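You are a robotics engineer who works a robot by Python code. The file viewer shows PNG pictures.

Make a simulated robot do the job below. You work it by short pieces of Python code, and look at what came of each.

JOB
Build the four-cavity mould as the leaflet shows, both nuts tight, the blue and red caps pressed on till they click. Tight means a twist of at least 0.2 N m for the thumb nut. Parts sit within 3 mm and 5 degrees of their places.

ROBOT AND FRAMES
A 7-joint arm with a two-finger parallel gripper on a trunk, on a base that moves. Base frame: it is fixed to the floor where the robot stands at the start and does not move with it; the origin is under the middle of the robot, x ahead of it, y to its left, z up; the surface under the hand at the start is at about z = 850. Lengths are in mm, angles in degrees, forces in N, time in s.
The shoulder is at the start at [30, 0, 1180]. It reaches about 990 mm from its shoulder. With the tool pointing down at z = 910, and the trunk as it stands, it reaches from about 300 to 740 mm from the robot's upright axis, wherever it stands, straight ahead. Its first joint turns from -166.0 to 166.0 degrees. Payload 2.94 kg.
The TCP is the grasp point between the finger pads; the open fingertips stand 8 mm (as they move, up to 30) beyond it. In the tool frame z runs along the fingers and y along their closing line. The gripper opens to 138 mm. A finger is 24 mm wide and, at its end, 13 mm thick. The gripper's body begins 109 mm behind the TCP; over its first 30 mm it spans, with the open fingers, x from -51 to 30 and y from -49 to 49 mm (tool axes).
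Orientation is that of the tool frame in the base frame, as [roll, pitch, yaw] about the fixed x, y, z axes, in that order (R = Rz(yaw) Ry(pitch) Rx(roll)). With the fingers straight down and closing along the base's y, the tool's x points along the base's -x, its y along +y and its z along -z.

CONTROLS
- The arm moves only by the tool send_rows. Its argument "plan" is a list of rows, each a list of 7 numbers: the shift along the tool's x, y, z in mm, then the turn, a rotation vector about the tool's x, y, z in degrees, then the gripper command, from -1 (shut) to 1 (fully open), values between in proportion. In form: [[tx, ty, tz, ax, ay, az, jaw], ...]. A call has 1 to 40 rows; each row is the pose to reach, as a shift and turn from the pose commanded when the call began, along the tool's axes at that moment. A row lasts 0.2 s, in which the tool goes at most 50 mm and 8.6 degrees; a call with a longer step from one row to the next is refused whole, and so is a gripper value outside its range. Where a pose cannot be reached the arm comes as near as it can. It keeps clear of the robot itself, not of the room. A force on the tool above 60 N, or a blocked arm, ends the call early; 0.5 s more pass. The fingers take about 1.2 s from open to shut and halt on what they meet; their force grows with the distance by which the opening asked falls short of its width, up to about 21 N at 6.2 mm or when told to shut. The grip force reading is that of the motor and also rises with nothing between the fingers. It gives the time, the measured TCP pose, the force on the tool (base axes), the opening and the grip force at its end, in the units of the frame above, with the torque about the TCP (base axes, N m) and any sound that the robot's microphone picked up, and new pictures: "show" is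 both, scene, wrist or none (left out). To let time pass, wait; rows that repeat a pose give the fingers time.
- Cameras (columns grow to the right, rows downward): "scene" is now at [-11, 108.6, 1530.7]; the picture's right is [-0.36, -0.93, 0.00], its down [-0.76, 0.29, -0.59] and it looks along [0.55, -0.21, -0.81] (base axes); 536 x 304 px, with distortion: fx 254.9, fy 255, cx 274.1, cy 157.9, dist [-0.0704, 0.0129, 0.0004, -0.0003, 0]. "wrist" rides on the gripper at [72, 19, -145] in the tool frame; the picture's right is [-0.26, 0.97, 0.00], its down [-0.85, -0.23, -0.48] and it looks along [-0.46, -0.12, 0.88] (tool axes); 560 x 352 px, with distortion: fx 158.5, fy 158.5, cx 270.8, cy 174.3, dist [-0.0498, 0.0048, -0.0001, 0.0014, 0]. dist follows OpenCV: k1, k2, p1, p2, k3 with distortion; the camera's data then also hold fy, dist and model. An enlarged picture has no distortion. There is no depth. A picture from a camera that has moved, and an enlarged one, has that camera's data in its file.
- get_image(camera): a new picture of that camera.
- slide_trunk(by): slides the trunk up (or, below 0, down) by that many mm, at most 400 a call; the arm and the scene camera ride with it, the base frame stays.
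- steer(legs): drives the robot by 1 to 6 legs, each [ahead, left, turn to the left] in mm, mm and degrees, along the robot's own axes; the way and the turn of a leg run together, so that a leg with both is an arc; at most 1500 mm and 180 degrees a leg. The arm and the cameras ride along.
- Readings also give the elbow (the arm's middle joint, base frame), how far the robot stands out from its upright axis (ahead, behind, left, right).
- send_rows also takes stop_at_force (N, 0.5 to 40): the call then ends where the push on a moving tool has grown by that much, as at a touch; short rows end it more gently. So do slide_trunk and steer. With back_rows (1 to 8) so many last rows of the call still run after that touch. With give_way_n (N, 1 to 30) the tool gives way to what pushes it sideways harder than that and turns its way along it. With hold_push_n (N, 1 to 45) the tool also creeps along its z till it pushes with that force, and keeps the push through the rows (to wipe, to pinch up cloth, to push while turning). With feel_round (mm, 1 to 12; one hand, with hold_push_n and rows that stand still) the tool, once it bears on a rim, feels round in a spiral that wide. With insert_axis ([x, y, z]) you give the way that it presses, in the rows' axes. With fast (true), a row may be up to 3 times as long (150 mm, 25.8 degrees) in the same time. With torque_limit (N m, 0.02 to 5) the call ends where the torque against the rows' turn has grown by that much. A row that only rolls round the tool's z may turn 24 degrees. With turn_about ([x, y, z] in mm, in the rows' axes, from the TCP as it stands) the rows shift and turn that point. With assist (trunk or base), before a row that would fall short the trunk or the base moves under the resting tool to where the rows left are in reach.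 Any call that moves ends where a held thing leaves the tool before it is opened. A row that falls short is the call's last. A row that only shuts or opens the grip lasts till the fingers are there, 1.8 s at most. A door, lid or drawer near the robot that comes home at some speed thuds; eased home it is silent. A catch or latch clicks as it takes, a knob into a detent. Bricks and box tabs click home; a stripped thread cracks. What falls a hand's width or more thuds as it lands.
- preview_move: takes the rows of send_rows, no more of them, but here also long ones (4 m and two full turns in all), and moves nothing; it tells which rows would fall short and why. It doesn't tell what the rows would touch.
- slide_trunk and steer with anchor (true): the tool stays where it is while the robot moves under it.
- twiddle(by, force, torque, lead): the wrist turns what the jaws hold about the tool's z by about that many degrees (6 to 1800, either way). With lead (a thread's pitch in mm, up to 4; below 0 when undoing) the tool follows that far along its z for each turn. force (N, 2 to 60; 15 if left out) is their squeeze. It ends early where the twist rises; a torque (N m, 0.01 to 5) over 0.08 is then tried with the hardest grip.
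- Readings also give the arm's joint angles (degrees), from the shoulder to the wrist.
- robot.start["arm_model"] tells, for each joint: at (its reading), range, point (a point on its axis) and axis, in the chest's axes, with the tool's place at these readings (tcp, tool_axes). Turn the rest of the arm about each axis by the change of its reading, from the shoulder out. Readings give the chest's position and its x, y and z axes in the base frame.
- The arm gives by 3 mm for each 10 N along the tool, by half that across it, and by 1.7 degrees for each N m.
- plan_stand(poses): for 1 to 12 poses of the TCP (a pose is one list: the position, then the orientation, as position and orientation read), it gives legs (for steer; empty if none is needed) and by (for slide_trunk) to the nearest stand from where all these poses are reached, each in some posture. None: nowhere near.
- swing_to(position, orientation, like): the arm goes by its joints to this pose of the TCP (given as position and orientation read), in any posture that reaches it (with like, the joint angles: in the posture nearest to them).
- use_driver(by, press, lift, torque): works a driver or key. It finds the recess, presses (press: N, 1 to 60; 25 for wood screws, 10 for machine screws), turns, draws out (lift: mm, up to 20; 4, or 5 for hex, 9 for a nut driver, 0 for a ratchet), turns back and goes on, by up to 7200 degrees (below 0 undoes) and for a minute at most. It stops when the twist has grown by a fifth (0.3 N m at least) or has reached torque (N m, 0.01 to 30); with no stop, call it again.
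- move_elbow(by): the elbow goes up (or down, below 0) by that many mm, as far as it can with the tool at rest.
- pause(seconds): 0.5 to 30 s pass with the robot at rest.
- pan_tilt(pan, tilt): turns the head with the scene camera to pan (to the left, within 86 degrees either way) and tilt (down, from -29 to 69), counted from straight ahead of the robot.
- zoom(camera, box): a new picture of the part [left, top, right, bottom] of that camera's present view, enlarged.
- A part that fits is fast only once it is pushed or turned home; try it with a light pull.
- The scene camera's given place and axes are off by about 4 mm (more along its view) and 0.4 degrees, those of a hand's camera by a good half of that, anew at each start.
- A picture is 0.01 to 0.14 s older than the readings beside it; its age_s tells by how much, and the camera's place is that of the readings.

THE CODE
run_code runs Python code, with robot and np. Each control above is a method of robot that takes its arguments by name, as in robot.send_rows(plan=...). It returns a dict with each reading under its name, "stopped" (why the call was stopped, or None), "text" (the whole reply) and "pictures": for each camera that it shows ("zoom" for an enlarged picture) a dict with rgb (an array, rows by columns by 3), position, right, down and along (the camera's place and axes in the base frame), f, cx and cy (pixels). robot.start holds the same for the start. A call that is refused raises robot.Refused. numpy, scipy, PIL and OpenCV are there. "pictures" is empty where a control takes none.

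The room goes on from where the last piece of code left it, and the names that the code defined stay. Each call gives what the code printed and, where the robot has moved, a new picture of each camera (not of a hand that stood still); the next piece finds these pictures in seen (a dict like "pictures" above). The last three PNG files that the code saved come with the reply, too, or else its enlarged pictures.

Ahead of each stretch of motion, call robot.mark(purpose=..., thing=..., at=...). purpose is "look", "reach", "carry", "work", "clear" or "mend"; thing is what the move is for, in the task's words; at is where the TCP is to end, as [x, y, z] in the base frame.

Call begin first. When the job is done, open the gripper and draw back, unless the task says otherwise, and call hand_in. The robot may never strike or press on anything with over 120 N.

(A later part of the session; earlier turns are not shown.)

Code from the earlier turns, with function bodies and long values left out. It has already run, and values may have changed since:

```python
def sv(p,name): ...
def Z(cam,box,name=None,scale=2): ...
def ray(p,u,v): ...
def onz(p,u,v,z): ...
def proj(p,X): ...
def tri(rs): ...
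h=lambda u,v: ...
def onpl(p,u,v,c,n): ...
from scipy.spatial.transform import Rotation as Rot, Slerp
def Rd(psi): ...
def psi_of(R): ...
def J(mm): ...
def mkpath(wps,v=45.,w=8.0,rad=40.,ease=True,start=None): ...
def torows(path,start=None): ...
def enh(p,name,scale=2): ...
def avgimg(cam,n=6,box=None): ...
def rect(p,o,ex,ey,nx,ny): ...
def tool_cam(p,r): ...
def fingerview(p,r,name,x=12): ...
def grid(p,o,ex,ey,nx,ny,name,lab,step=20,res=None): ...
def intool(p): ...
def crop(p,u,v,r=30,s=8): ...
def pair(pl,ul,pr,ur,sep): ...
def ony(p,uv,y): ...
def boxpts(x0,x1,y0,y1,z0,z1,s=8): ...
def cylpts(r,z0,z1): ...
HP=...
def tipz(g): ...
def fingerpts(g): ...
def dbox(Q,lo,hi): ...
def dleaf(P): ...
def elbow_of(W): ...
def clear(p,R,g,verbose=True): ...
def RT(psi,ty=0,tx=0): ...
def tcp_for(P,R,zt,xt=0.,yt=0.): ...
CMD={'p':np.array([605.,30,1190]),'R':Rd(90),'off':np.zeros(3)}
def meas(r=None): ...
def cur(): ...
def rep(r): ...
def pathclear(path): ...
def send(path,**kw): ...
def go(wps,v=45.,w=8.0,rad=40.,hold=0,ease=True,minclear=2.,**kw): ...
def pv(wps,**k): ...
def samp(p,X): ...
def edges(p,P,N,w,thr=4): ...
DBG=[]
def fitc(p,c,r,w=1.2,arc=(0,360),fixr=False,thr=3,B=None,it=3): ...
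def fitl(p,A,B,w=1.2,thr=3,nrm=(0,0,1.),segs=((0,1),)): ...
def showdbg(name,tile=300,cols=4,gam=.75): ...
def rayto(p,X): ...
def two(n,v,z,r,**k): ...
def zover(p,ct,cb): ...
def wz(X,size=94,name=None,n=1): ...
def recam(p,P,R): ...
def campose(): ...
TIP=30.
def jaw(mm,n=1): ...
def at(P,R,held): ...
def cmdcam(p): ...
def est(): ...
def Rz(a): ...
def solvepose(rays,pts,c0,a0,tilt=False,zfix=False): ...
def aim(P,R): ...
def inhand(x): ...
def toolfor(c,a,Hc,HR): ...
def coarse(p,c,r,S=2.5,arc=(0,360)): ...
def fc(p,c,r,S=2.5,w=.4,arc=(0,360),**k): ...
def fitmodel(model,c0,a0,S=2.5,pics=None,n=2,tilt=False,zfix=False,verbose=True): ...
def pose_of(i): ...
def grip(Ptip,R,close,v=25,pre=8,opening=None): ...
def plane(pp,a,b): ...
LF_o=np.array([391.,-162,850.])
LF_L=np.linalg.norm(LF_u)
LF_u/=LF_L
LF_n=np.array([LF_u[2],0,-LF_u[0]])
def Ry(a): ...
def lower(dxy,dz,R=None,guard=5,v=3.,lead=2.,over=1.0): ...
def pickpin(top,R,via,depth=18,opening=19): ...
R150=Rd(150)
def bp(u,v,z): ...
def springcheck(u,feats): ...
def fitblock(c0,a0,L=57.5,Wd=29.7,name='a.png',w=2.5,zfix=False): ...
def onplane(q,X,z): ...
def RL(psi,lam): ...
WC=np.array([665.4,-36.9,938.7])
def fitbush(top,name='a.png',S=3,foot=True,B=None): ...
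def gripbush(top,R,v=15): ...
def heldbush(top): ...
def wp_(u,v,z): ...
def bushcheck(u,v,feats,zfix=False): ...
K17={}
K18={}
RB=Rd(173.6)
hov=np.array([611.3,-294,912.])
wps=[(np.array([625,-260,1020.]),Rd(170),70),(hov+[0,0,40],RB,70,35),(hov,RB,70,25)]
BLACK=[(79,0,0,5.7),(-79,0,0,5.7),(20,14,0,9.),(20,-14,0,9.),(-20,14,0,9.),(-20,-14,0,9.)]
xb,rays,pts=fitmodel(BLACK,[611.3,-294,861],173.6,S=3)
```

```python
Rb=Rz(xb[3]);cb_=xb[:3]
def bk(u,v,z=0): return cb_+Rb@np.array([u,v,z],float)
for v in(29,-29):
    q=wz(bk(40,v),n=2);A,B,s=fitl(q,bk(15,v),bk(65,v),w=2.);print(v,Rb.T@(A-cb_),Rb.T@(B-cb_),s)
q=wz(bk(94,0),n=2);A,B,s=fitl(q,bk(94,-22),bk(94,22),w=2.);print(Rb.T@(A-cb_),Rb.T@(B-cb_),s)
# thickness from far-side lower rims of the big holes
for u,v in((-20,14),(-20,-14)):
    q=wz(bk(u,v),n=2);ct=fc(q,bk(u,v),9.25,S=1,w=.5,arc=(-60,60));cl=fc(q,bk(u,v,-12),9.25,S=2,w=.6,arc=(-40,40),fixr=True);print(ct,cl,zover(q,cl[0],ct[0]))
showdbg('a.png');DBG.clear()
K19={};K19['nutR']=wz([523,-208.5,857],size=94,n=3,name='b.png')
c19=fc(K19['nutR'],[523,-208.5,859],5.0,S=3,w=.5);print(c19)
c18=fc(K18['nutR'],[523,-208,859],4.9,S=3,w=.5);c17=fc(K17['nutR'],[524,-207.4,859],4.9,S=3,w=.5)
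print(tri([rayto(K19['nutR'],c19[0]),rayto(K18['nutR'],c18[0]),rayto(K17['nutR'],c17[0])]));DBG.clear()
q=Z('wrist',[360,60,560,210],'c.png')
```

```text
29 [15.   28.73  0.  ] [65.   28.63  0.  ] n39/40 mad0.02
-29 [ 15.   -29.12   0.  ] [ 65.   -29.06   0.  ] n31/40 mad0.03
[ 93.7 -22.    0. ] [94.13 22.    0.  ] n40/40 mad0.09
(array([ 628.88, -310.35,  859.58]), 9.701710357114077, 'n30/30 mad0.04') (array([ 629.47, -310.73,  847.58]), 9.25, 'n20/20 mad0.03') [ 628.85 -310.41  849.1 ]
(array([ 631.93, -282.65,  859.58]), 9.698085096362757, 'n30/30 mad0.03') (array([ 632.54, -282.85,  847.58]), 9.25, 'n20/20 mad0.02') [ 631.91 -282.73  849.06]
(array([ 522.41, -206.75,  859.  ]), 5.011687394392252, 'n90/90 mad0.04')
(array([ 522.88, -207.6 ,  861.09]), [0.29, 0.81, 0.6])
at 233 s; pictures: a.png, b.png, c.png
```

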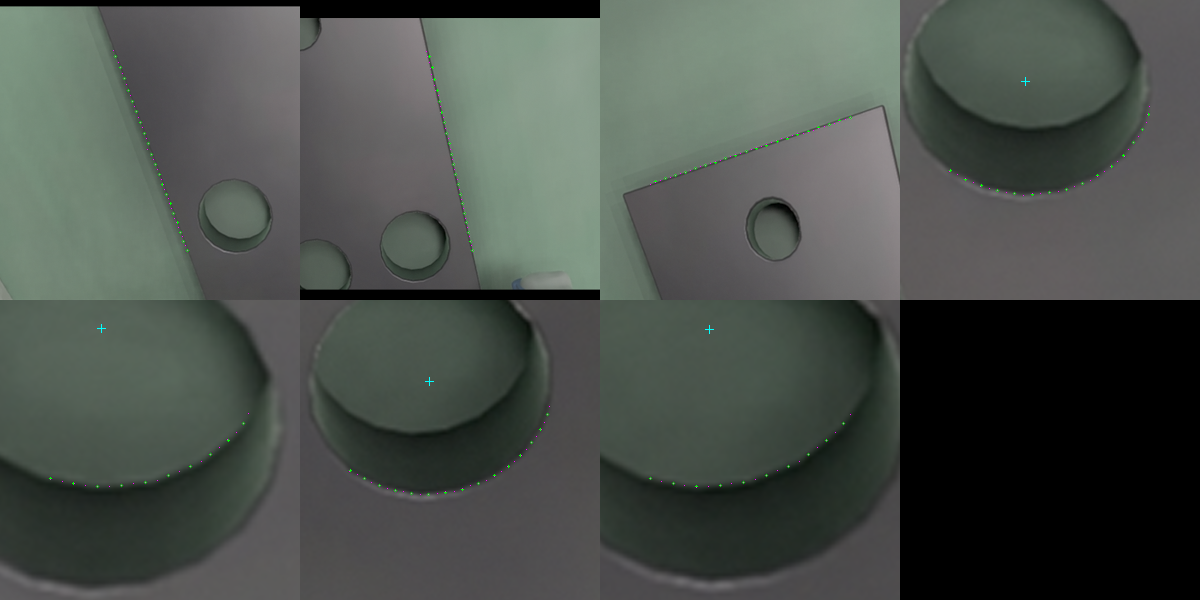

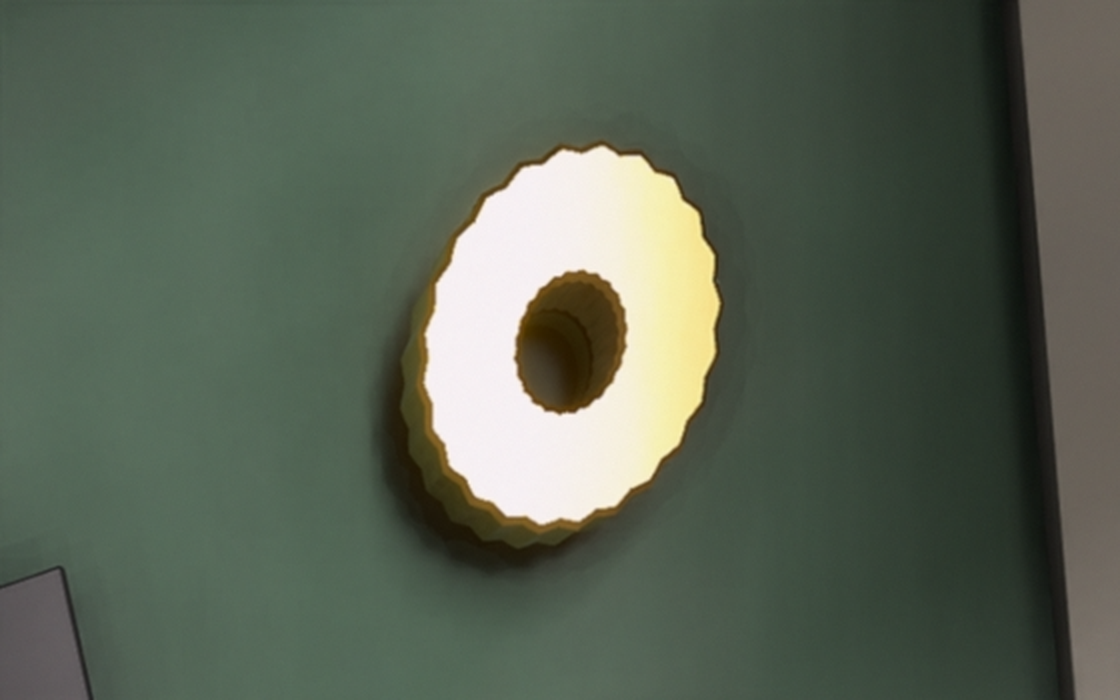

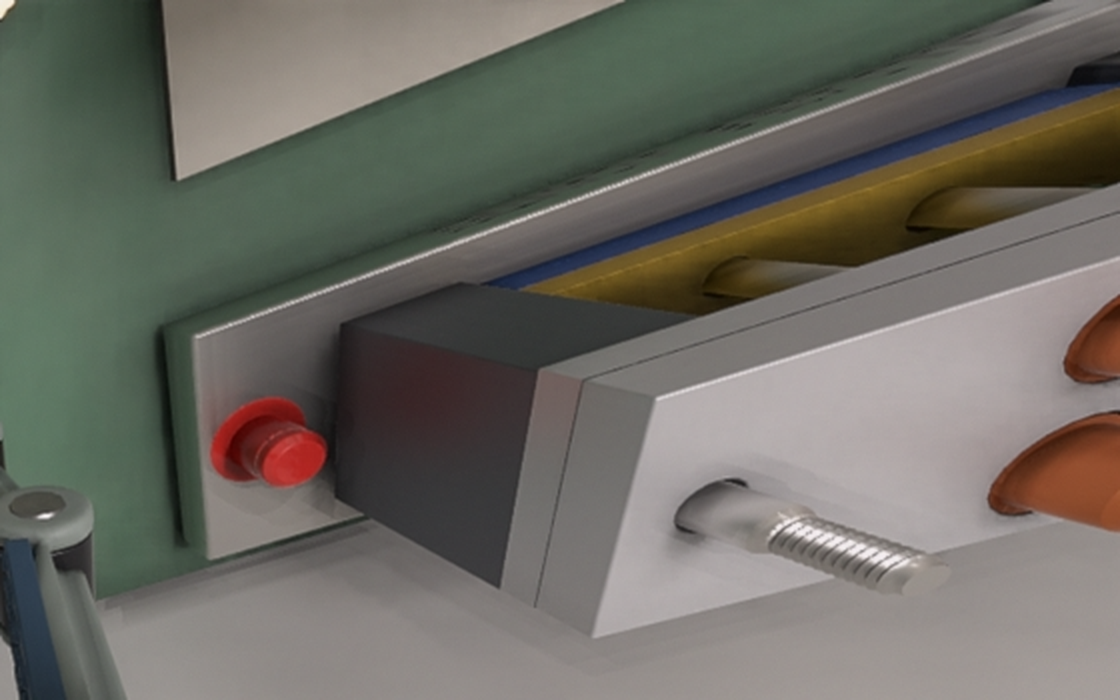

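```python
print(TIP if 'TIP' in globals() else None)
# thread pitch
pt=bp(-79,0,98.7);print(pt)
q=wz(pt-[0,0,9],size=60,n=3,name='a.png')
from scipy.ndimage import map_coordinates
o=np.array(q['position']);d=(o-pt);d[2]=0;d/=np.linalg.norm(d)
zs=np.arange(-24,2,.05);G=q['rgb'].mean(2)
import numpy.fft as ff
for off in(-1.5,0,1.5):
    side=np.cross([0,0,1],d)
    Pp=pt+d*np.sqrt(3.8**2-off**2)+side*off+zs[:,None]*[0,0,1];uv=proj(q,Pp);s=map_coordinates(G,[uv[:,1],uv[:,0]],order=1)
    from scipy.signal import find_peaks
    from scipy.ndimage import gaussian_filter1d
    s2=s-gaussian_filter1d(s,15);pk_,_=find_peaks(s2,prominence=8);print(off,np.round(zs[pk_],2),np.round(np.diff(zs[pk_]),2))
```

```text
30.0
[ 665.5 -115.9  964.9]
-1.5 [-15.65 -14.45 -13.15 -11.65 -10.45  -9.    -7.7   -6.95  -5.65  -4.    -2.65  -1.65] [1.2  1.3  1.5  1.2  1.45 1.3  0.75 1.3  1.65 1.35 1.  ]
0 [-16.75 -15.25 -14.5  -13.25 -11.95 -10.7   -9.5   -8.2   -6.95  -5.7   -4.45  -3.2   -2.     0.4 ] [1.5  0.75 1.25 1.3  1.25 1.2  1.3  1.25 1.25 1.25 1.25 1.2  2.4 ]
1.5 [-15.25 -14.5  -13.25 -12.   -10.75  -9.5   -8.25  -7.    -5.75  -4.5   -3.25  -2.     0.4 ] [0.75 1.25 1.25 1.25 1.25 1.25 1.25 1.25 1.25 1.25 1.25 2.4 ]
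at 233 s; pictures: a.png
```

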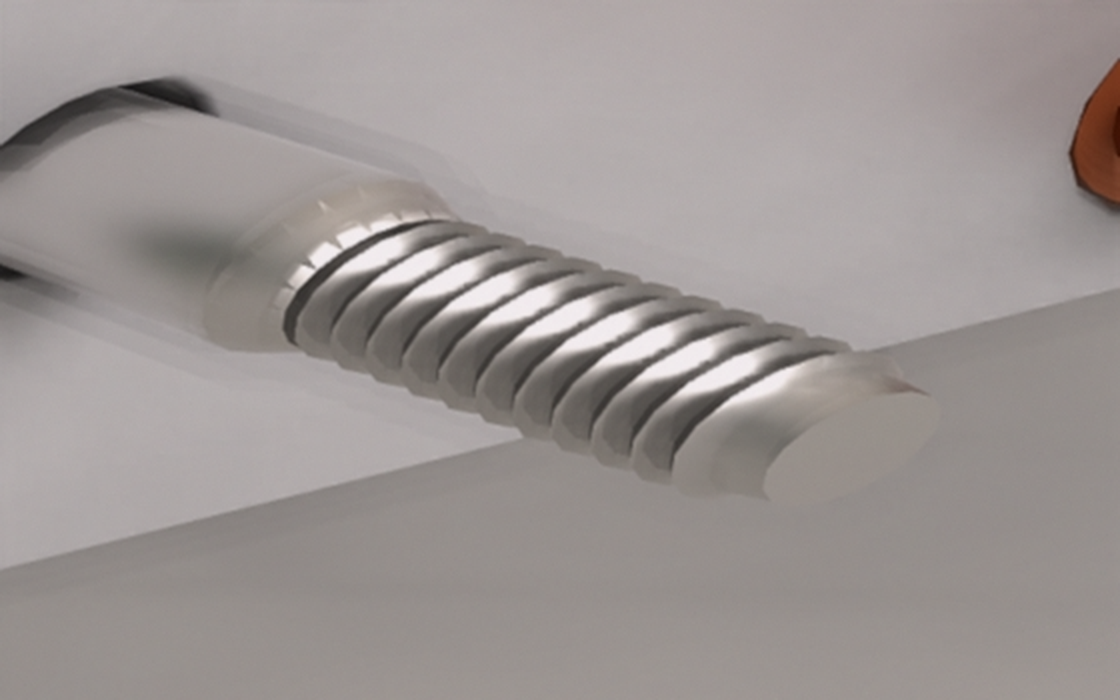

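```python
print([ (g,tipz(g)) for g in (10,20,27,35,58,70)])
RB=Rd(xb[3]);cpl=bk(0,-0.2)
tg,Rt=aim([cpl[0],cpl[1],848.0+2.2+tipz(58)],RB);print(tg)
r=go([(tg+[0,0,7],Rt,None,20),(tg,Rt,None,8)],hold=1,stop_at_force=6)
if r['stopped'] is None: r=jaw(48)
q=wz([611,-294,860],size=200,name='b.png')
```

```text
[(10, np.float64(28.272855856885656)), (20, np.float64(29.23802572120036)), (27, np.float64(29.67914433060163)), (35, np.float64(29.95263451902433)), (58, np.float64(29.383484153110103)), (70, np.float64(28.272855856885656))]
[ 610.64 -294.1   879.98]
rows 6 min clear (('fing/wy', np.float64(38.732760791930446)), array([ 611., -294.,  881.]))
t 234.4 cmd [ 610.64 -294.1   879.98] tcp-cmd [-0.14  0.3  -0.18] [-0.04 -0.19  0.05] cam-cmd [1.   0.09 0.27] [-0.14 -0.07 -0.14] 
   F [0.0, -0.2, 0.8] T [0.0, -0.03, -0.02] gap 69.9 gf 0.1 elbow [307.8, -192.4, 1301.2] chest [-0.9, -0.5, 1178.9] | stop: None
t 235.2 cmd [ 610.64 -294.1   879.98] tcp-cmd [-0.04 -0.    0.02] [-0.04 -0.19  0.05] cam-cmd [ 1.05 -0.21  0.41] [-0.18 -0.09 -0.16] 
   F [0.4, -0.5, 1.5] T [0.08, -0.02, 0.04] gap 58.0 gf 20.4 elbow [307.8, -192.4, 1301.2] chest [-0.9, -0.6, 1178.9] | stop: None
    mean force: [-0.23, -0.27, 0.27]
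at 235 s; pictures: scene, wrist, b.png
```

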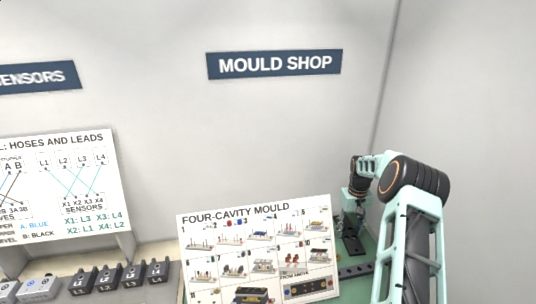

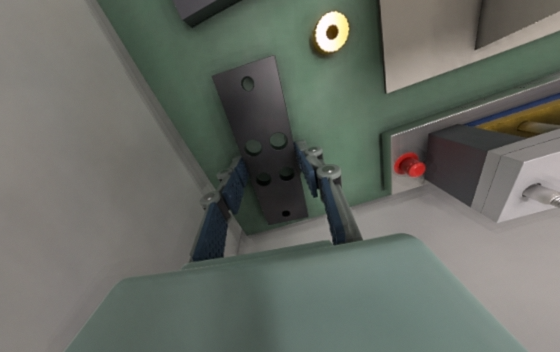

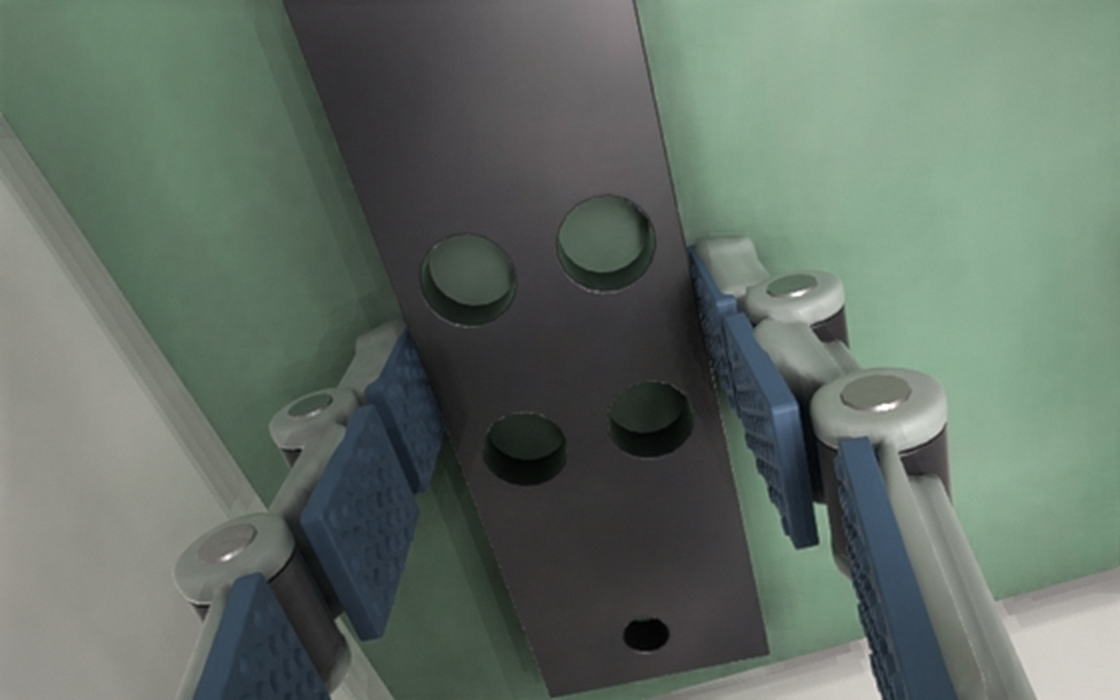

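```python
xb,rays,pts=fitmodel(BLACK,[611.3,-294,860],173.9,S=1.5);showdbg('a.png');DBG.clear()
Hc,HR=inhand(xb);print(Hc,Rot.from_matrix(HR@np.diag([1,-1,-1])).as_rotvec(degrees=True))
HP['held']=boxpts(-94,94,-29,29,Hc[2],Hc[2]+12)
ctop=np.array([665.6,-37.0,964.9+8+12])
tg,Rt=toolfor(ctop,89.9,Hc,HR);print(tg,psi_of(Rt))
wps=[(CMD['p']+[0,0,14],None,None,15),(np.array([610,-285,975.]),Rd(172),None,40),(np.array([616,-235,1030.]),Rd(145),None,40),(np.array([645,-130,1038.]),Rd(100),None,40),(tg+[0,0,28],Rt,None,35),(tg,Rt,None,12)]
pv(wps,rad=30)
```

```text
(79, 0, 0) [ 532.63 -285.72  860.  ] 5.91 n75/90 mad0.06
   (-79, 0, 0) [ 689.5 -302.1  860. ] 5.67 n90/90 mad0.05
   (20, 14, 0) [ 589.89 -305.95  860.  ] 9.24 n67/90 mad0.09
   (20, -14, 0) [ 592.99 -278.13  860.  ] 9.22 n67/90 mad0.09
   (-20, 14, 0) [ 629.63 -309.94  860.  ] 9.29 n81/90 mad0.06
   (-20, -14, 0) [ 632.55 -282.11  860.  ] 9.28 n83/90 mad0.07
 pose [ 611.33 -294.04  859.7   174.05    0.      0.  ] res 0.2
[-0.11  0.1  20.5 ] [ 0.22  0.16 -0.05]
[ 665.42  -36.84 1005.4 ] 89.84660448036993
(('body/wx', np.float64(13.406186615847332)), array([ 665.,  -37., 1017.]))
19 every row is in reach
at 235 s; pictures: scene, wrist, a.png
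```

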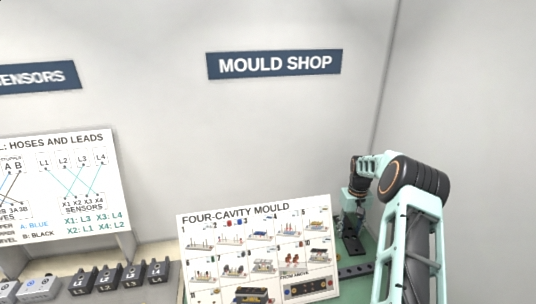

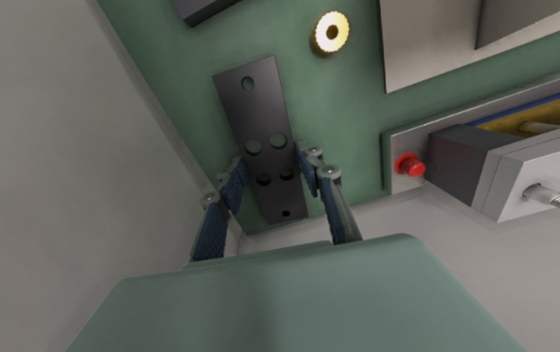

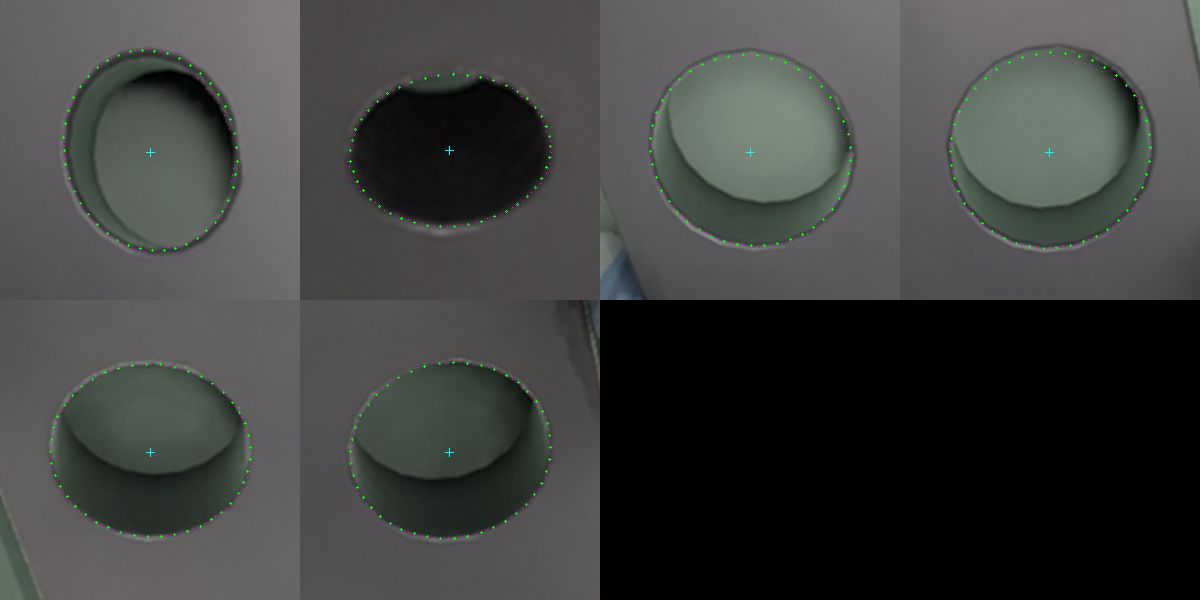

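```python
robot.mark(purpose='carry',thing='black plate',at=[665.5,-37,971])
r=go(wps,rad=30,hold=2)
P,R=est();cpred=P+R@Hc;print(cpred)
q=wz(cpred+[0,20,0],size=200,name='b.png')
xb2,rays,pts=fitmodel(BLACK,cpred,psi_of(R),S=1.5,tilt=True);showdbg('a.png');DBG.clear()
```

```text
rows 21 min clear (('body/wx', np.float64(13.406186615847332)), array([ 665.,  -37., 1017.]))
t 239.5 cmd [ 665.42  -36.84 1005.4 ] tcp-cmd [-0.52  0.94 -0.3 ] [ 0.16 -0.08  0.05] cam-cmd [-0.23  0.67 -1.29] [ 0.31 -0.08  0.02] 
   F [-0.2, -0.2, -3.0] T [0.01, -0.02, 0.01] gap 58.0 gf 20.1 elbow [329.0, -34.8, 1380.5] chest [-0.7, -0.5, 1178.4] | stop: None
    mean force: [-0.25, -0.04, -3.1]
[665.25 -36.12 984.11]
   (79, 0, 0) [665.37  42.96 984.11] 6.08 n75/90 mad0.03
   (-79, 0, 0) [ 665.21 -114.68  984.11] 5.71 n88/90 mad0.06
   (20, 14, 0) [651.03 -16.14 984.11] 9.32 n80/90 mad0.08
   (20, -14, 0) [679.3  -16.28 984.11] 9.35 n82/90 mad0.08
   (-20, 14, 0) [651.24 -55.96 984.11] 9.39 n86/90 mad0.05
   (-20, -14, 0) [679.27 -56.16 984.11] 9.31 n83/90 mad0.10
 pose [665.26 -36.07 984.36  89.9    0.5   -0.37] res 0.19
at 240 s; pictures: scene, wrist, b.png, a.png
```

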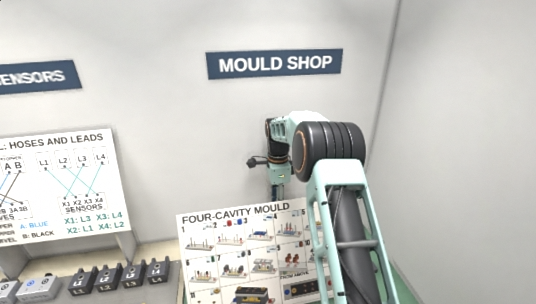

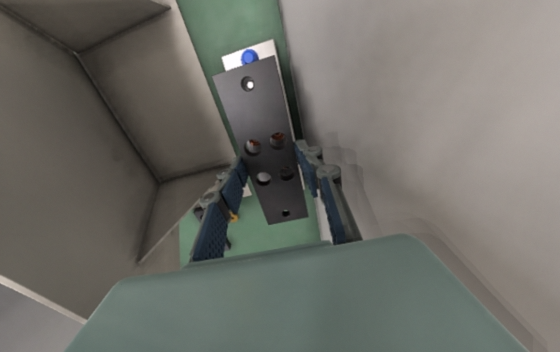

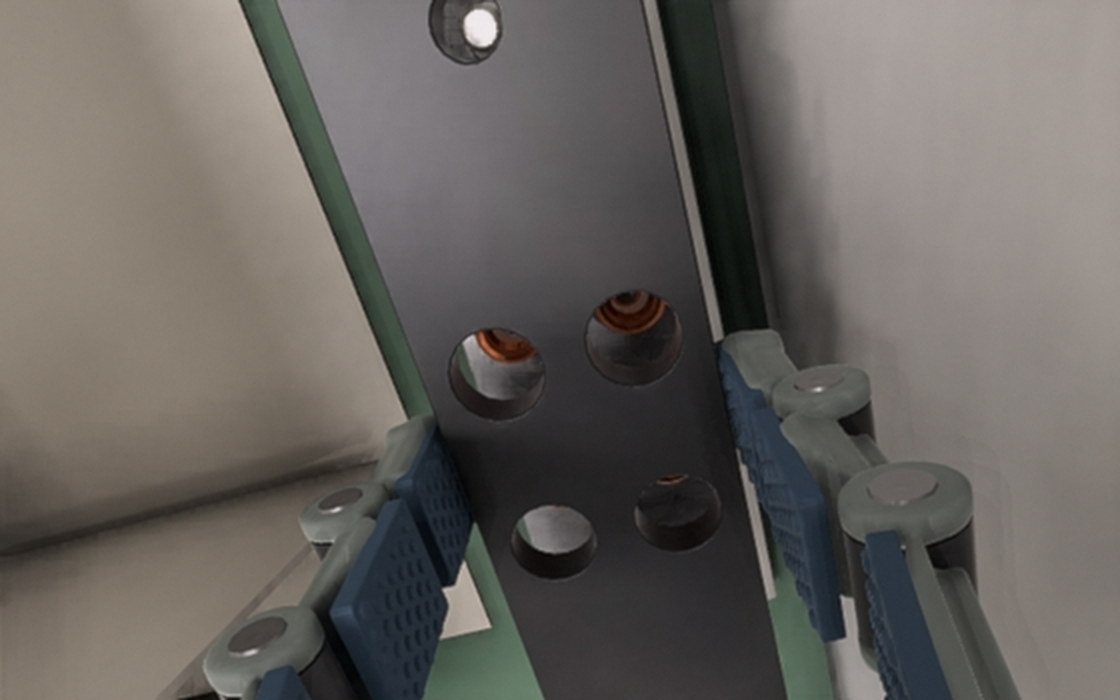

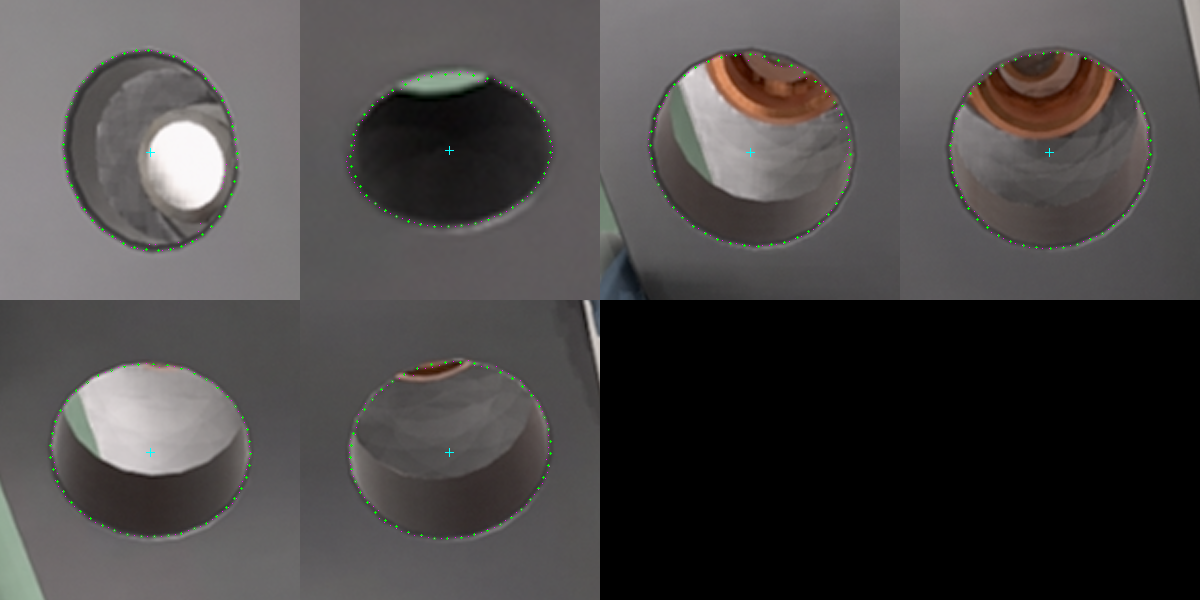

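```python
pt=bp(79,0,98.7);q=wz(pt,n=2);print('post',pt,fc(q,pt,3.0,S=1.5,w=.5))
for u,v in((20,14),(20,-14)):
    t=wp_(u,v,11.5);qq=wz(t,n=2);print(u,v,t,fc(qq,t,6.15,S=1.5,w=.5,arc=(225,320),fixr=True))
for ua,ub in((25,90),(-93,-60)):
    A=wp_(ua,-29,0);B=wp_(ub,-29,0);qq=wz((A+B)/2,size=110,n=2);print(fitl(qq,A,B,w=1.5))
    A=xb2[:3]+Rz(xb2[3])@[ua,-29,0];B=xb2[:3]+Rz(xb2[3])@[ub,-29,0];print('black',fitl(qq,A,B,w=1.))
showdbg('a.png');DBG.clear()
```

```text
post [665.7  42.1 964.9] (array([665.65,  42.58, 964.9 ]), 3.0032650515647332, 'n84/90 mad0.02')
20 14 [651.45 -16.86 950.2 ] (array([650.59, -18.39, 950.2 ]), 6.15, 'n19/24 mad0.11')
20 -14 [679.45 -16.94 950.2 ] (array([679.71, -18.04, 950.2 ]), 6.15, 'n24/24 mad0.07')
Traceback (most recent call last):
  File "code133", line 5, in <module>
    A=wp_(ua,-29,0);B=wp_(ub,-29,0);qq=wz((A+B)/2,size=110,n=2);print(fitl(qq,A,B,w=1.5))
                                                                      ~~~~^^^^^^^^^^^^^^
  File "code24", line 35, in fitl
    s=least_squares(lambda x:x[0]*(1-tt)+x[1]*tt-o,[np.median(o)]*2,loss='cauchy',f_scale=.12);A=A+n*s.x[0];B=B+n*s.x[1]
ValueError: Initial guess is outside of provided bounds
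at 240 s; pictures: 1009_zoom.png, 1010_zoom.png, 1011_zoom.png
```

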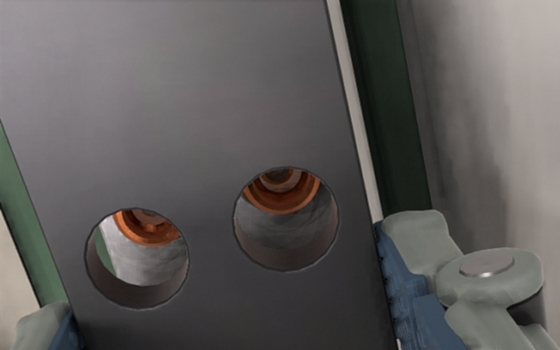

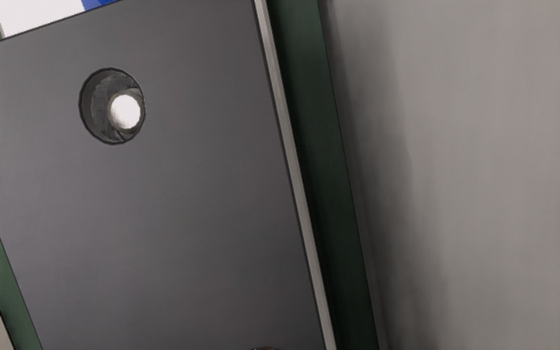

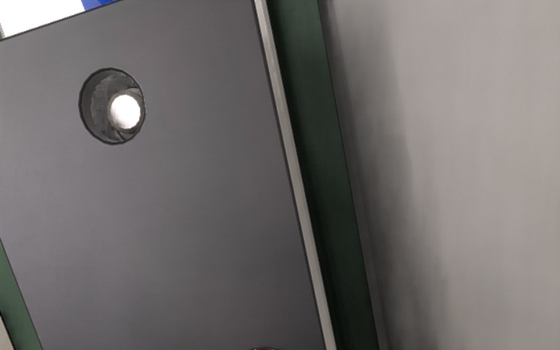

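```python
DBG.clear()
r=lower((0.25,-0.5),33.6,guard=6,v=3.5,over=1.5)
P,R=est();cpred=P+R@Hc;print(cpred)
q=wz(cpred+[0,20,0],size=200,name='b.png')
```

```text
rows 14 min clear (('body/wx', np.float64(13.156186615847332)), array([ 666.,  -37., 1000.]))
t 242.5 cmd [665.67 -37.34 970.3 ] tcp-cmd [0.03 0.44 1.4 ] [-0.14  0.02  0.05] cam-cmd [ 0.39 -2.15  1.27] [-0.02  0.07 -0.03] 
   F [0.9, -0.2, -1.2] T [0.14, 0.06, 0.05] gap 58.0 gf 19.6 elbow [337.4, -32.5, 1367.8] chest [-0.9, -0.5, 1178.5] | stop: None
    mean force: [-0.53, 0.05, -0.28]
[666.05 -38.39 951.14]
at 243 s; pictures: scene, wrist, b.png
```

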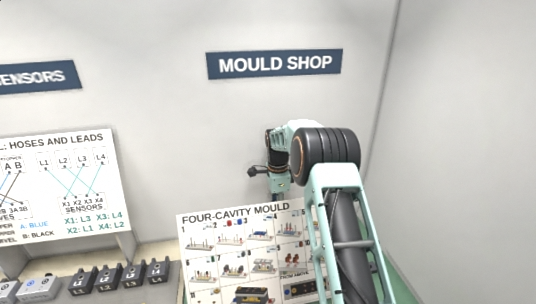

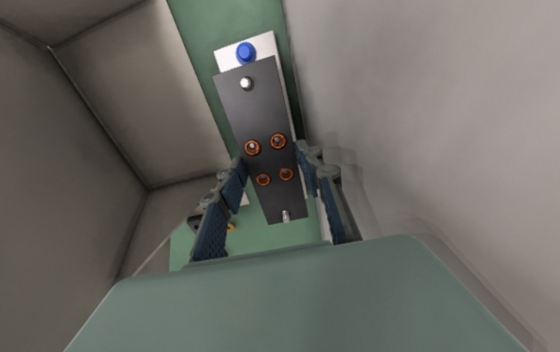

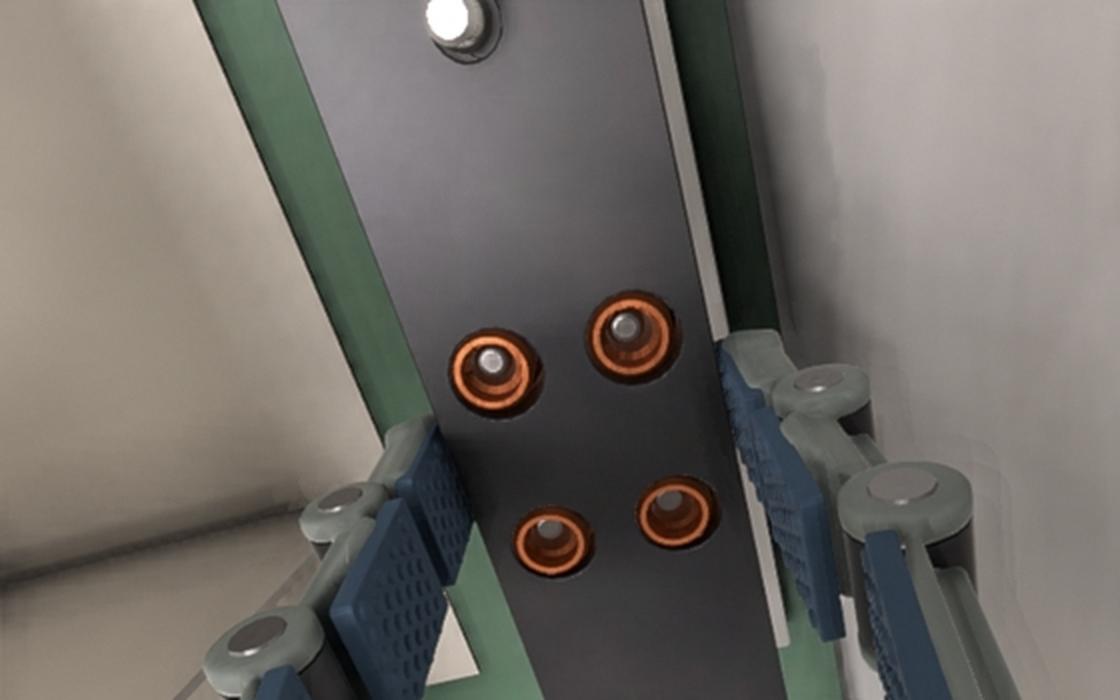

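```python
robot.mark(purpose='clear',thing='black plate',at=[664,-45,1030])
r=jaw(63.5);del HP['held']
INS=[(u,v,-.5,6.15,dict(w=.5)) for u,v in((20,14),(20,-14),(-20,14),(-20,-14))]
xb3,_,_=fitmodel(BLACK[2:]+[(79,0,0,5.9,dict(arc=(-70,50),fixr=True)),(-79,0,0,5.7,dict(arc=(20,160),fixr=True))],cpred,89.9,S=1.2,tilt=True)
for u in(79,-79):
    pt=bp(u,0,98.7);q=wz(pt,n=2);c=fc(q,pt,3.0,S=2,w=.5);print('post',c,zover(q,c[0],xb3[:3]+Rz(xb3[3])@[u,0,0]))
showdbg('a.png');DBG.clear()
```

```text
t 243.1 cmd [665.67 -37.34 970.3 ] tcp-cmd [ 0.33 -0.46 -1.1 ] [-0.14  0.02  0.05] cam-cmd [ 1.37 -0.72  1.47] [ 0.06  0.07 -0.11] 
   F [0.5, -0.1, 0.4] T [-0.02, -0.01, -0.05] gap 63.7 gf 0.0 elbow [335.4, -33.2, 1370.4] chest [-0.9, -0.5, 1178.4] | stop: None
    mean force: [0.07, 0.04, -0.12]
   (20, 14, 0) [653.15 -18.45 951.14] 8.99 n67/90 mad0.12
   (20, -14, 0) [681.32 -18.7  951.14] 8.75 n63/90 mad0.13
   (-20, 14, 0) [652.58 -58.07 951.14] 9.34 n85/90 mad0.06
   (-20, -14, 0) [681.33 -58.35 951.14] 8.78 n62/90 mad0.15
   (79, 0, 0) [666.73  40.8  951.14] 5.9 n27/30 mad0.06
   (-79, 0, 0) [ 665.6  -117.53  951.14] 5.7 n29/35 mad0.14
 pose [666.84 -38.22 951.62  89.58   0.17  -0.33] res 0.66
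post (array([666.2 ,  41.54, 964.9 ]), 3.005121039597868, 'n90/90 mad0.02') [667.47  40.87 974.64]
post (array([ 665.82, -117.11,  964.9 ]), 2.9809502972142568, 'n87/90 mad0.02') [ 665.82 -117.16  964.85]
at 243 s; pictures: scene, wrist, a.png
```

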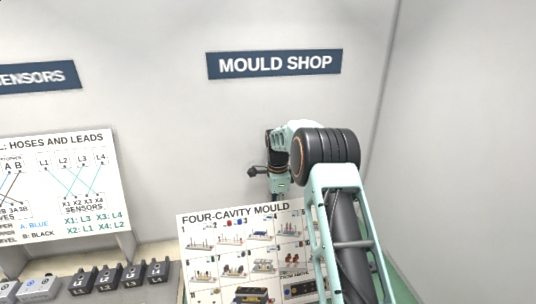

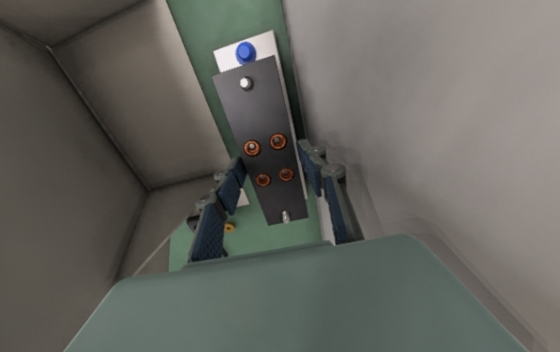

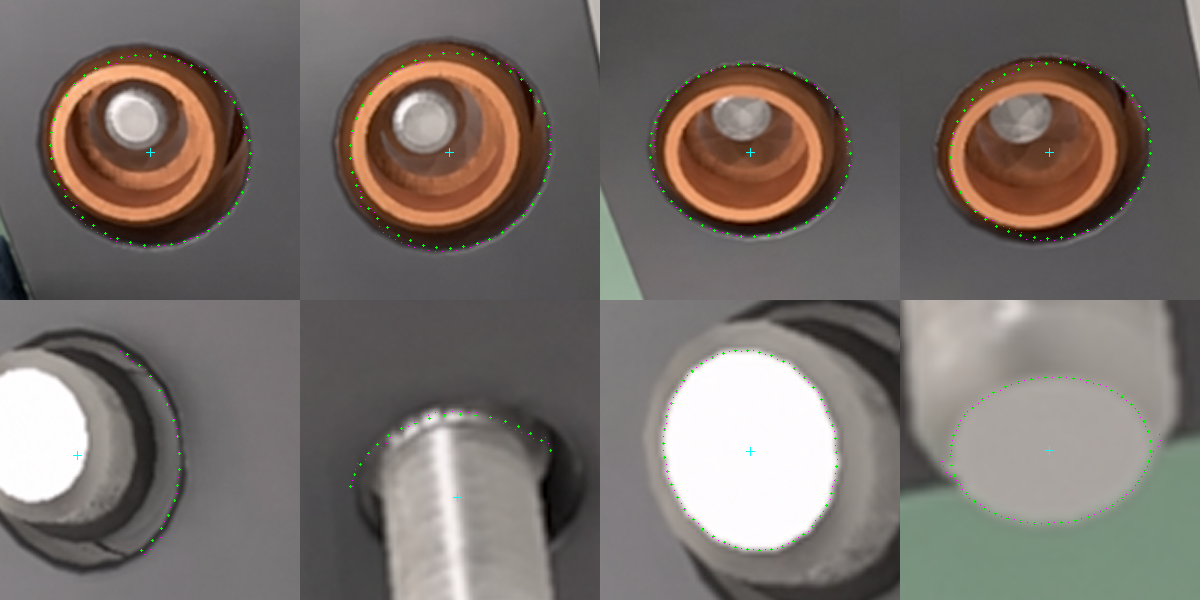

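```python
nR=np.array([522.9,-207.6,861.])
print(LF_o,LF_u,LF_n,LF_L)
for psi in range(40,361,10):
    row=[]
    for ty,tx in((0,0),(-1.5,0),(-3,0),(0,1.5),(0,3),(-1.5,1.5)):
        R=RT(psi,ty,tx);p=tcp_for(nR-[0,0,9],R,30);c=clear(p,R,36,False);row.append('%s %.1f'%c)
    print(psi,' | '.join(row))
```

```text
[ 391. -162.  850.] [0.5  0.   0.87] [ 0.87  0.   -0.5 ] 308.22881111278355
40 body/leaf -2.8 | body/leaf -2.2 | body/leaf -1.1 | body/leaf -2.2 | body/leaf -1.9 | body/leaf -1.5
50 body/leaf -2.8 | body/leaf -3.1 | body/leaf 0.2 | body/leaf -2.8 | body/leaf -2.4 | body/leaf -2.6
60 body/leaf -2.8 | body/leaf -1.2 | body/leaf 3.0 | body/leaf -2.8 | body/leaf -2.4 | body/leaf -1.0
70 body/leaf -0.3 | body/leaf 3.8 | body/leaf 7.7 | body/leaf -0.3 | body/leaf -0.3 | body/leaf 3.9
80 wrist/leaf 5.8 | strut/leaf 6.9 | strut/leaf 7.1 | wrist/leaf 5.8 | wrist/leaf 5.8 | body/leaf 10.4
90 strut/leaf -0.7 | strut/leaf -1.5 | strut/leaf -2.3 | strut/leaf 4.3 | wrist/leaf 5.6 | strut/leaf 3.4
100 strut/leaf -3.4 | strut/leaf -3.4 | cam/leaf -3.5 | strut/leaf -3.0 | strut/leaf -1.6 | strut/leaf -3.2
110 cam/leaf -3.5 | cam/leaf -3.4 | cam/leaf -3.4 | cam/leaf -3.5 | cam/leaf -3.5 | cam/leaf -3.4
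120 cam/leaf -3.4 | cam/leaf -3.5 | cam/leaf -3.4 | cam/leaf -3.5 | strut/leaf -3.4 | cam/leaf -3.5
130 cam/leaf -3.5 | cam/leaf -3.4 | strut/leaf -3.5 | cam/leaf -3.5 | cam/leaf -3.5 | cam/leaf -3.5
140 strut/leaf -2.9 | strut/leaf -2.8 | strut/leaf -2.8 | strut/leaf -3.5 | cam/leaf -3.2 | strut/leaf -2.7
150 body/leaf -3.0 | body/leaf -1.4 | body/leaf -1.2 | strut/leaf -2.7 | strut/leaf -3.5 | body/leaf 0.2
160 body/leaf -3.1 | body/leaf -2.8 | body/leaf -0.7 | body/leaf -3.3 | body/leaf -2.2 | body/leaf -1.7
170 body/leaf -3.4 | body/leaf -3.0 | body/leaf 1.1 | body/leaf -2.8 | body/leaf -2.0 | body/leaf -2.8
180 body/leaf -3.4 | body/leaf 1.0 | body/leaf 4.9 | body/leaf -3.2 | body/leaf -2.7 | body/leaf 1.0
190 body/leaf -2.2 | body/leaf 1.6 | body/leaf 7.2 | body/leaf -1.3 | body/leaf -1.3 | body/leaf 2.9
200 body/leaf -3.0 | body/leaf -0.2 | body/leaf 5.3 | body/leaf -2.1 | body/leaf -0.4 | body/leaf 2.5
210 body/leaf -2.6 | body/leaf -2.9 | body/leaf 2.0 | body/leaf -3.4 | body/leaf -0.7 | body/leaf 0.8
220 body/leaf -2.8 | body/leaf -2.2 | body/leaf -1.1 | body/leaf -2.2 | body/leaf -1.9 | body/leaf -1.5
230 body/leaf -2.8 | body/leaf -3.1 | body/leaf 0.2 | body/leaf -2.8 | body/leaf -2.4 | body/leaf -2.6
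240 body/leaf -2.8 | body/leaf -1.2 | body/leaf 3.0 | body/leaf -2.8 | body/leaf -2.4 | body/leaf -1.0
250 rear/leaf -2.8 | rear/leaf -1.7 | rear/leaf -2.1 | rear/leaf -0.4 | body/leaf -0.3 | rear/leaf 1.0
260 rear/leaf -3.2 | rear/leaf -3.3 | rear/leaf -1.1 | rear/leaf -2.8 | rear/leaf -1.9 | rear/leaf -2.4
270 rear/leaf -3.2 | rear/leaf -2.0 | rear/leaf 2.1 | rear/leaf -3.5 | rear/leaf -2.7 | rear/leaf -1.8
280 rear/leaf -2.3 | rear/leaf -0.1 | rear/leaf 4.8 | rear/leaf -2.4 | rear/leaf -3.0 | rear/leaf 0.9
290 rear/leaf -3.3 | rear/leaf -0.6 | rear/leaf 4.4 | rear/leaf -2.8 | rear/leaf -0.7 | rear/leaf 1.7
300 rear/leaf -2.9 | rear/leaf -1.7 | rear/leaf 1.4 | rear/leaf -2.7 | rear/leaf 0.1 | rear/leaf 0.8
310 rear/leaf -3.4 | rear/leaf -2.7 | rear/leaf -2.1 | rear/leaf -3.0 | rear/leaf -2.1 | rear/leaf -2.0
320 rear/leaf -2.8 | rear/leaf -2.9 | rear/leaf -1.1 | rear/leaf -2.5 | rear/leaf -1.9 | rear/leaf -2.4
330 rear/leaf -3.2 | rear/leaf -1.9 | body/leaf -1.2 | rear/leaf -3.2 | rear/leaf -2.9 | rear/leaf -1.7
340 body/leaf -3.1 | body/leaf -2.8 | body/leaf -0.7 | body/leaf -3.3 | body/leaf -2.2 | body/leaf -1.7
350 body/leaf -3.4 | body/leaf -3.0 | body/leaf 1.1 | body/leaf -2.8 | body/leaf -2.0 | body/leaf -2.8
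360 body/leaf -3.4 | body/leaf 1.0 | body/leaf 4.9 | body/leaf -3.2 | body/leaf -2.7 | body/leaf 1.0
at 243 s; pictures: none, as the robot has not moved
```

```python
s0=Z('scene',[235,115,325,205],'a.png')
P,R=est()
from PIL import Image,ImageDraw
im=Image.fromarray(s0['rgb'].astype(np.uint8));sc=1100/im.size[0];im=im.resize((1100,int(im.size[1]*sc)),Image.BICUBIC);d=ImageDraw.Draw(im)
im.save('a.png')
for k,col in(('body','red'),('rear','yellow'),('cam','cyan'),('strut','magenta'),('wrist','lime')):
    Q=np.array(HP[k]);lo,hi=Q.min(0),Q.max(0)
    C=np.array([[x,y,z] for x in(lo[0],hi[0]) for y in(lo[1],hi[1]) for z in(lo[2],hi[2])]);uv=proj(s0,P+C@R.T)*sc
    for i in range(8):
        for j in range(i):
            if bin(i^j).count('1')==1: d.line([tuple(uv[i]),tuple(uv[j])],fill=col,width=1)
im.save('b.png')
```

```text
at 243 s; pictures: a.png, b.png
```

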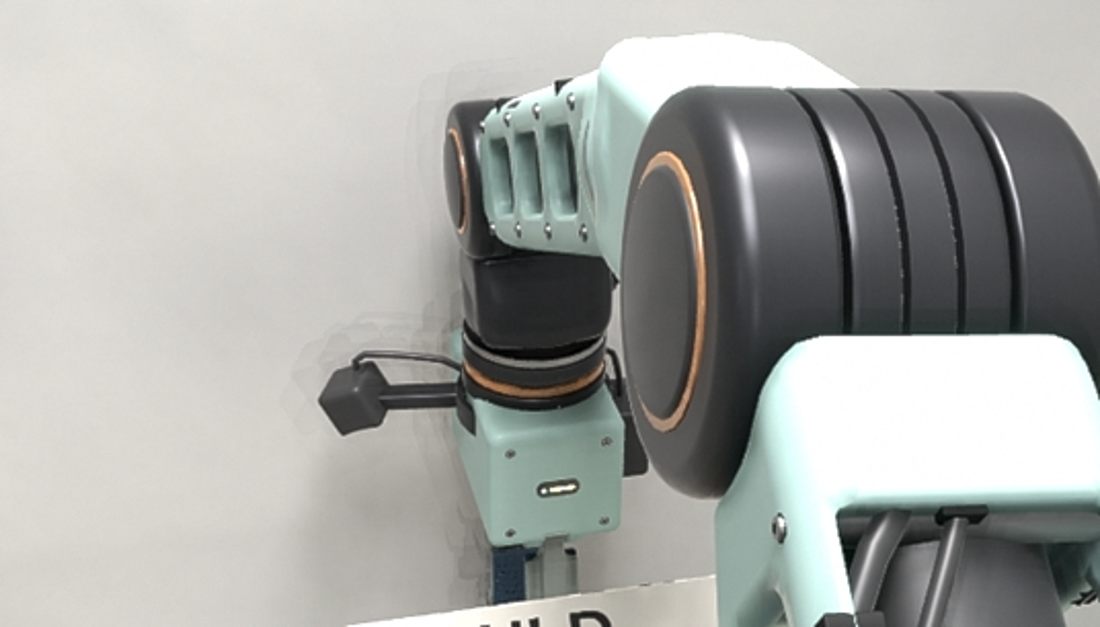

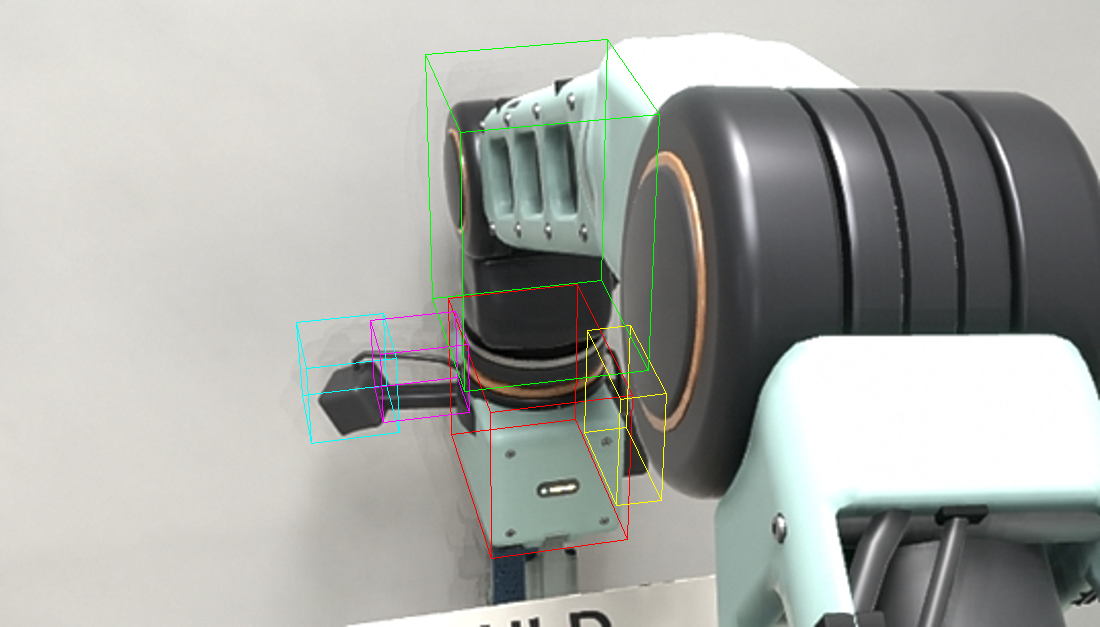

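```python
nF=np.array([353.6,197.4,860.]);R200=Rd(200)
hov=tcp_for(nF+[0,0,16],R200,30)
wps=[(CMD['p']+[0,0,26],None,None,18),(np.array([658,-25,1070.]),Rd(100),50),(np.array([615,75,1190.]),Rd(135),40),(np.array([460,160,1190.]),Rd(170),40),(np.array([350,195,1020.]),R200,40),(hov,R200,40,30)]
pv(wps)
robot.mark(purpose='reach',thing='thumb nut',at=[353.6,197.4,881])
r=go(wps,hold=1)
q=wz(nF-[0,0,4],size=70,n=3,name='a.png');K20={'nutF':q}
c20=fc(q,nF,5.0,S=3,w=.5);c17=fc(K17['nutF'],[353,199,859],4.9,S=3,w=.5);print(c20,c17)
print(tri([rayto(q,c20[0]),rayto(K17['nutF'],c17[0])]));DBG.clear()
```

```text
(('fing/wx', np.float64(6.512880107421438)), array([666., -37., 974.]))
23 every row is in reach
rows 24 min clear (('fing/wx', np.float64(6.512880107421438)), array([666., -37., 974.]))
t 248.2 cmd [353.6 197.4 906. ] tcp-cmd [ 0.1  0.1 -1.6] [-0.  -0.  -0.1] cam-cmd [ 1.29  0.8  -1.65] [-0.14  0.03 -0.02] 
   F [-0.4, 0.1, -0.3] T [0.0, -0.01, -0.04] gap 39.9 gf 0.1 elbow [234.9, 52.9, 1476.1] chest [-0.6, 0.6, 1179.6] | stop: None
(array([353.23, 199.22, 860.  ]), 5.014991971547216, 'n90/90 mad0.05') (array([353.58, 197.42, 859.  ]), 5.026078500701803, 'n90/90 mad0.04')
(array([352.77, 199.13, 861.69]), [0.17, 0.17])
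at 248 s; pictures: scene, wrist, a.png
```

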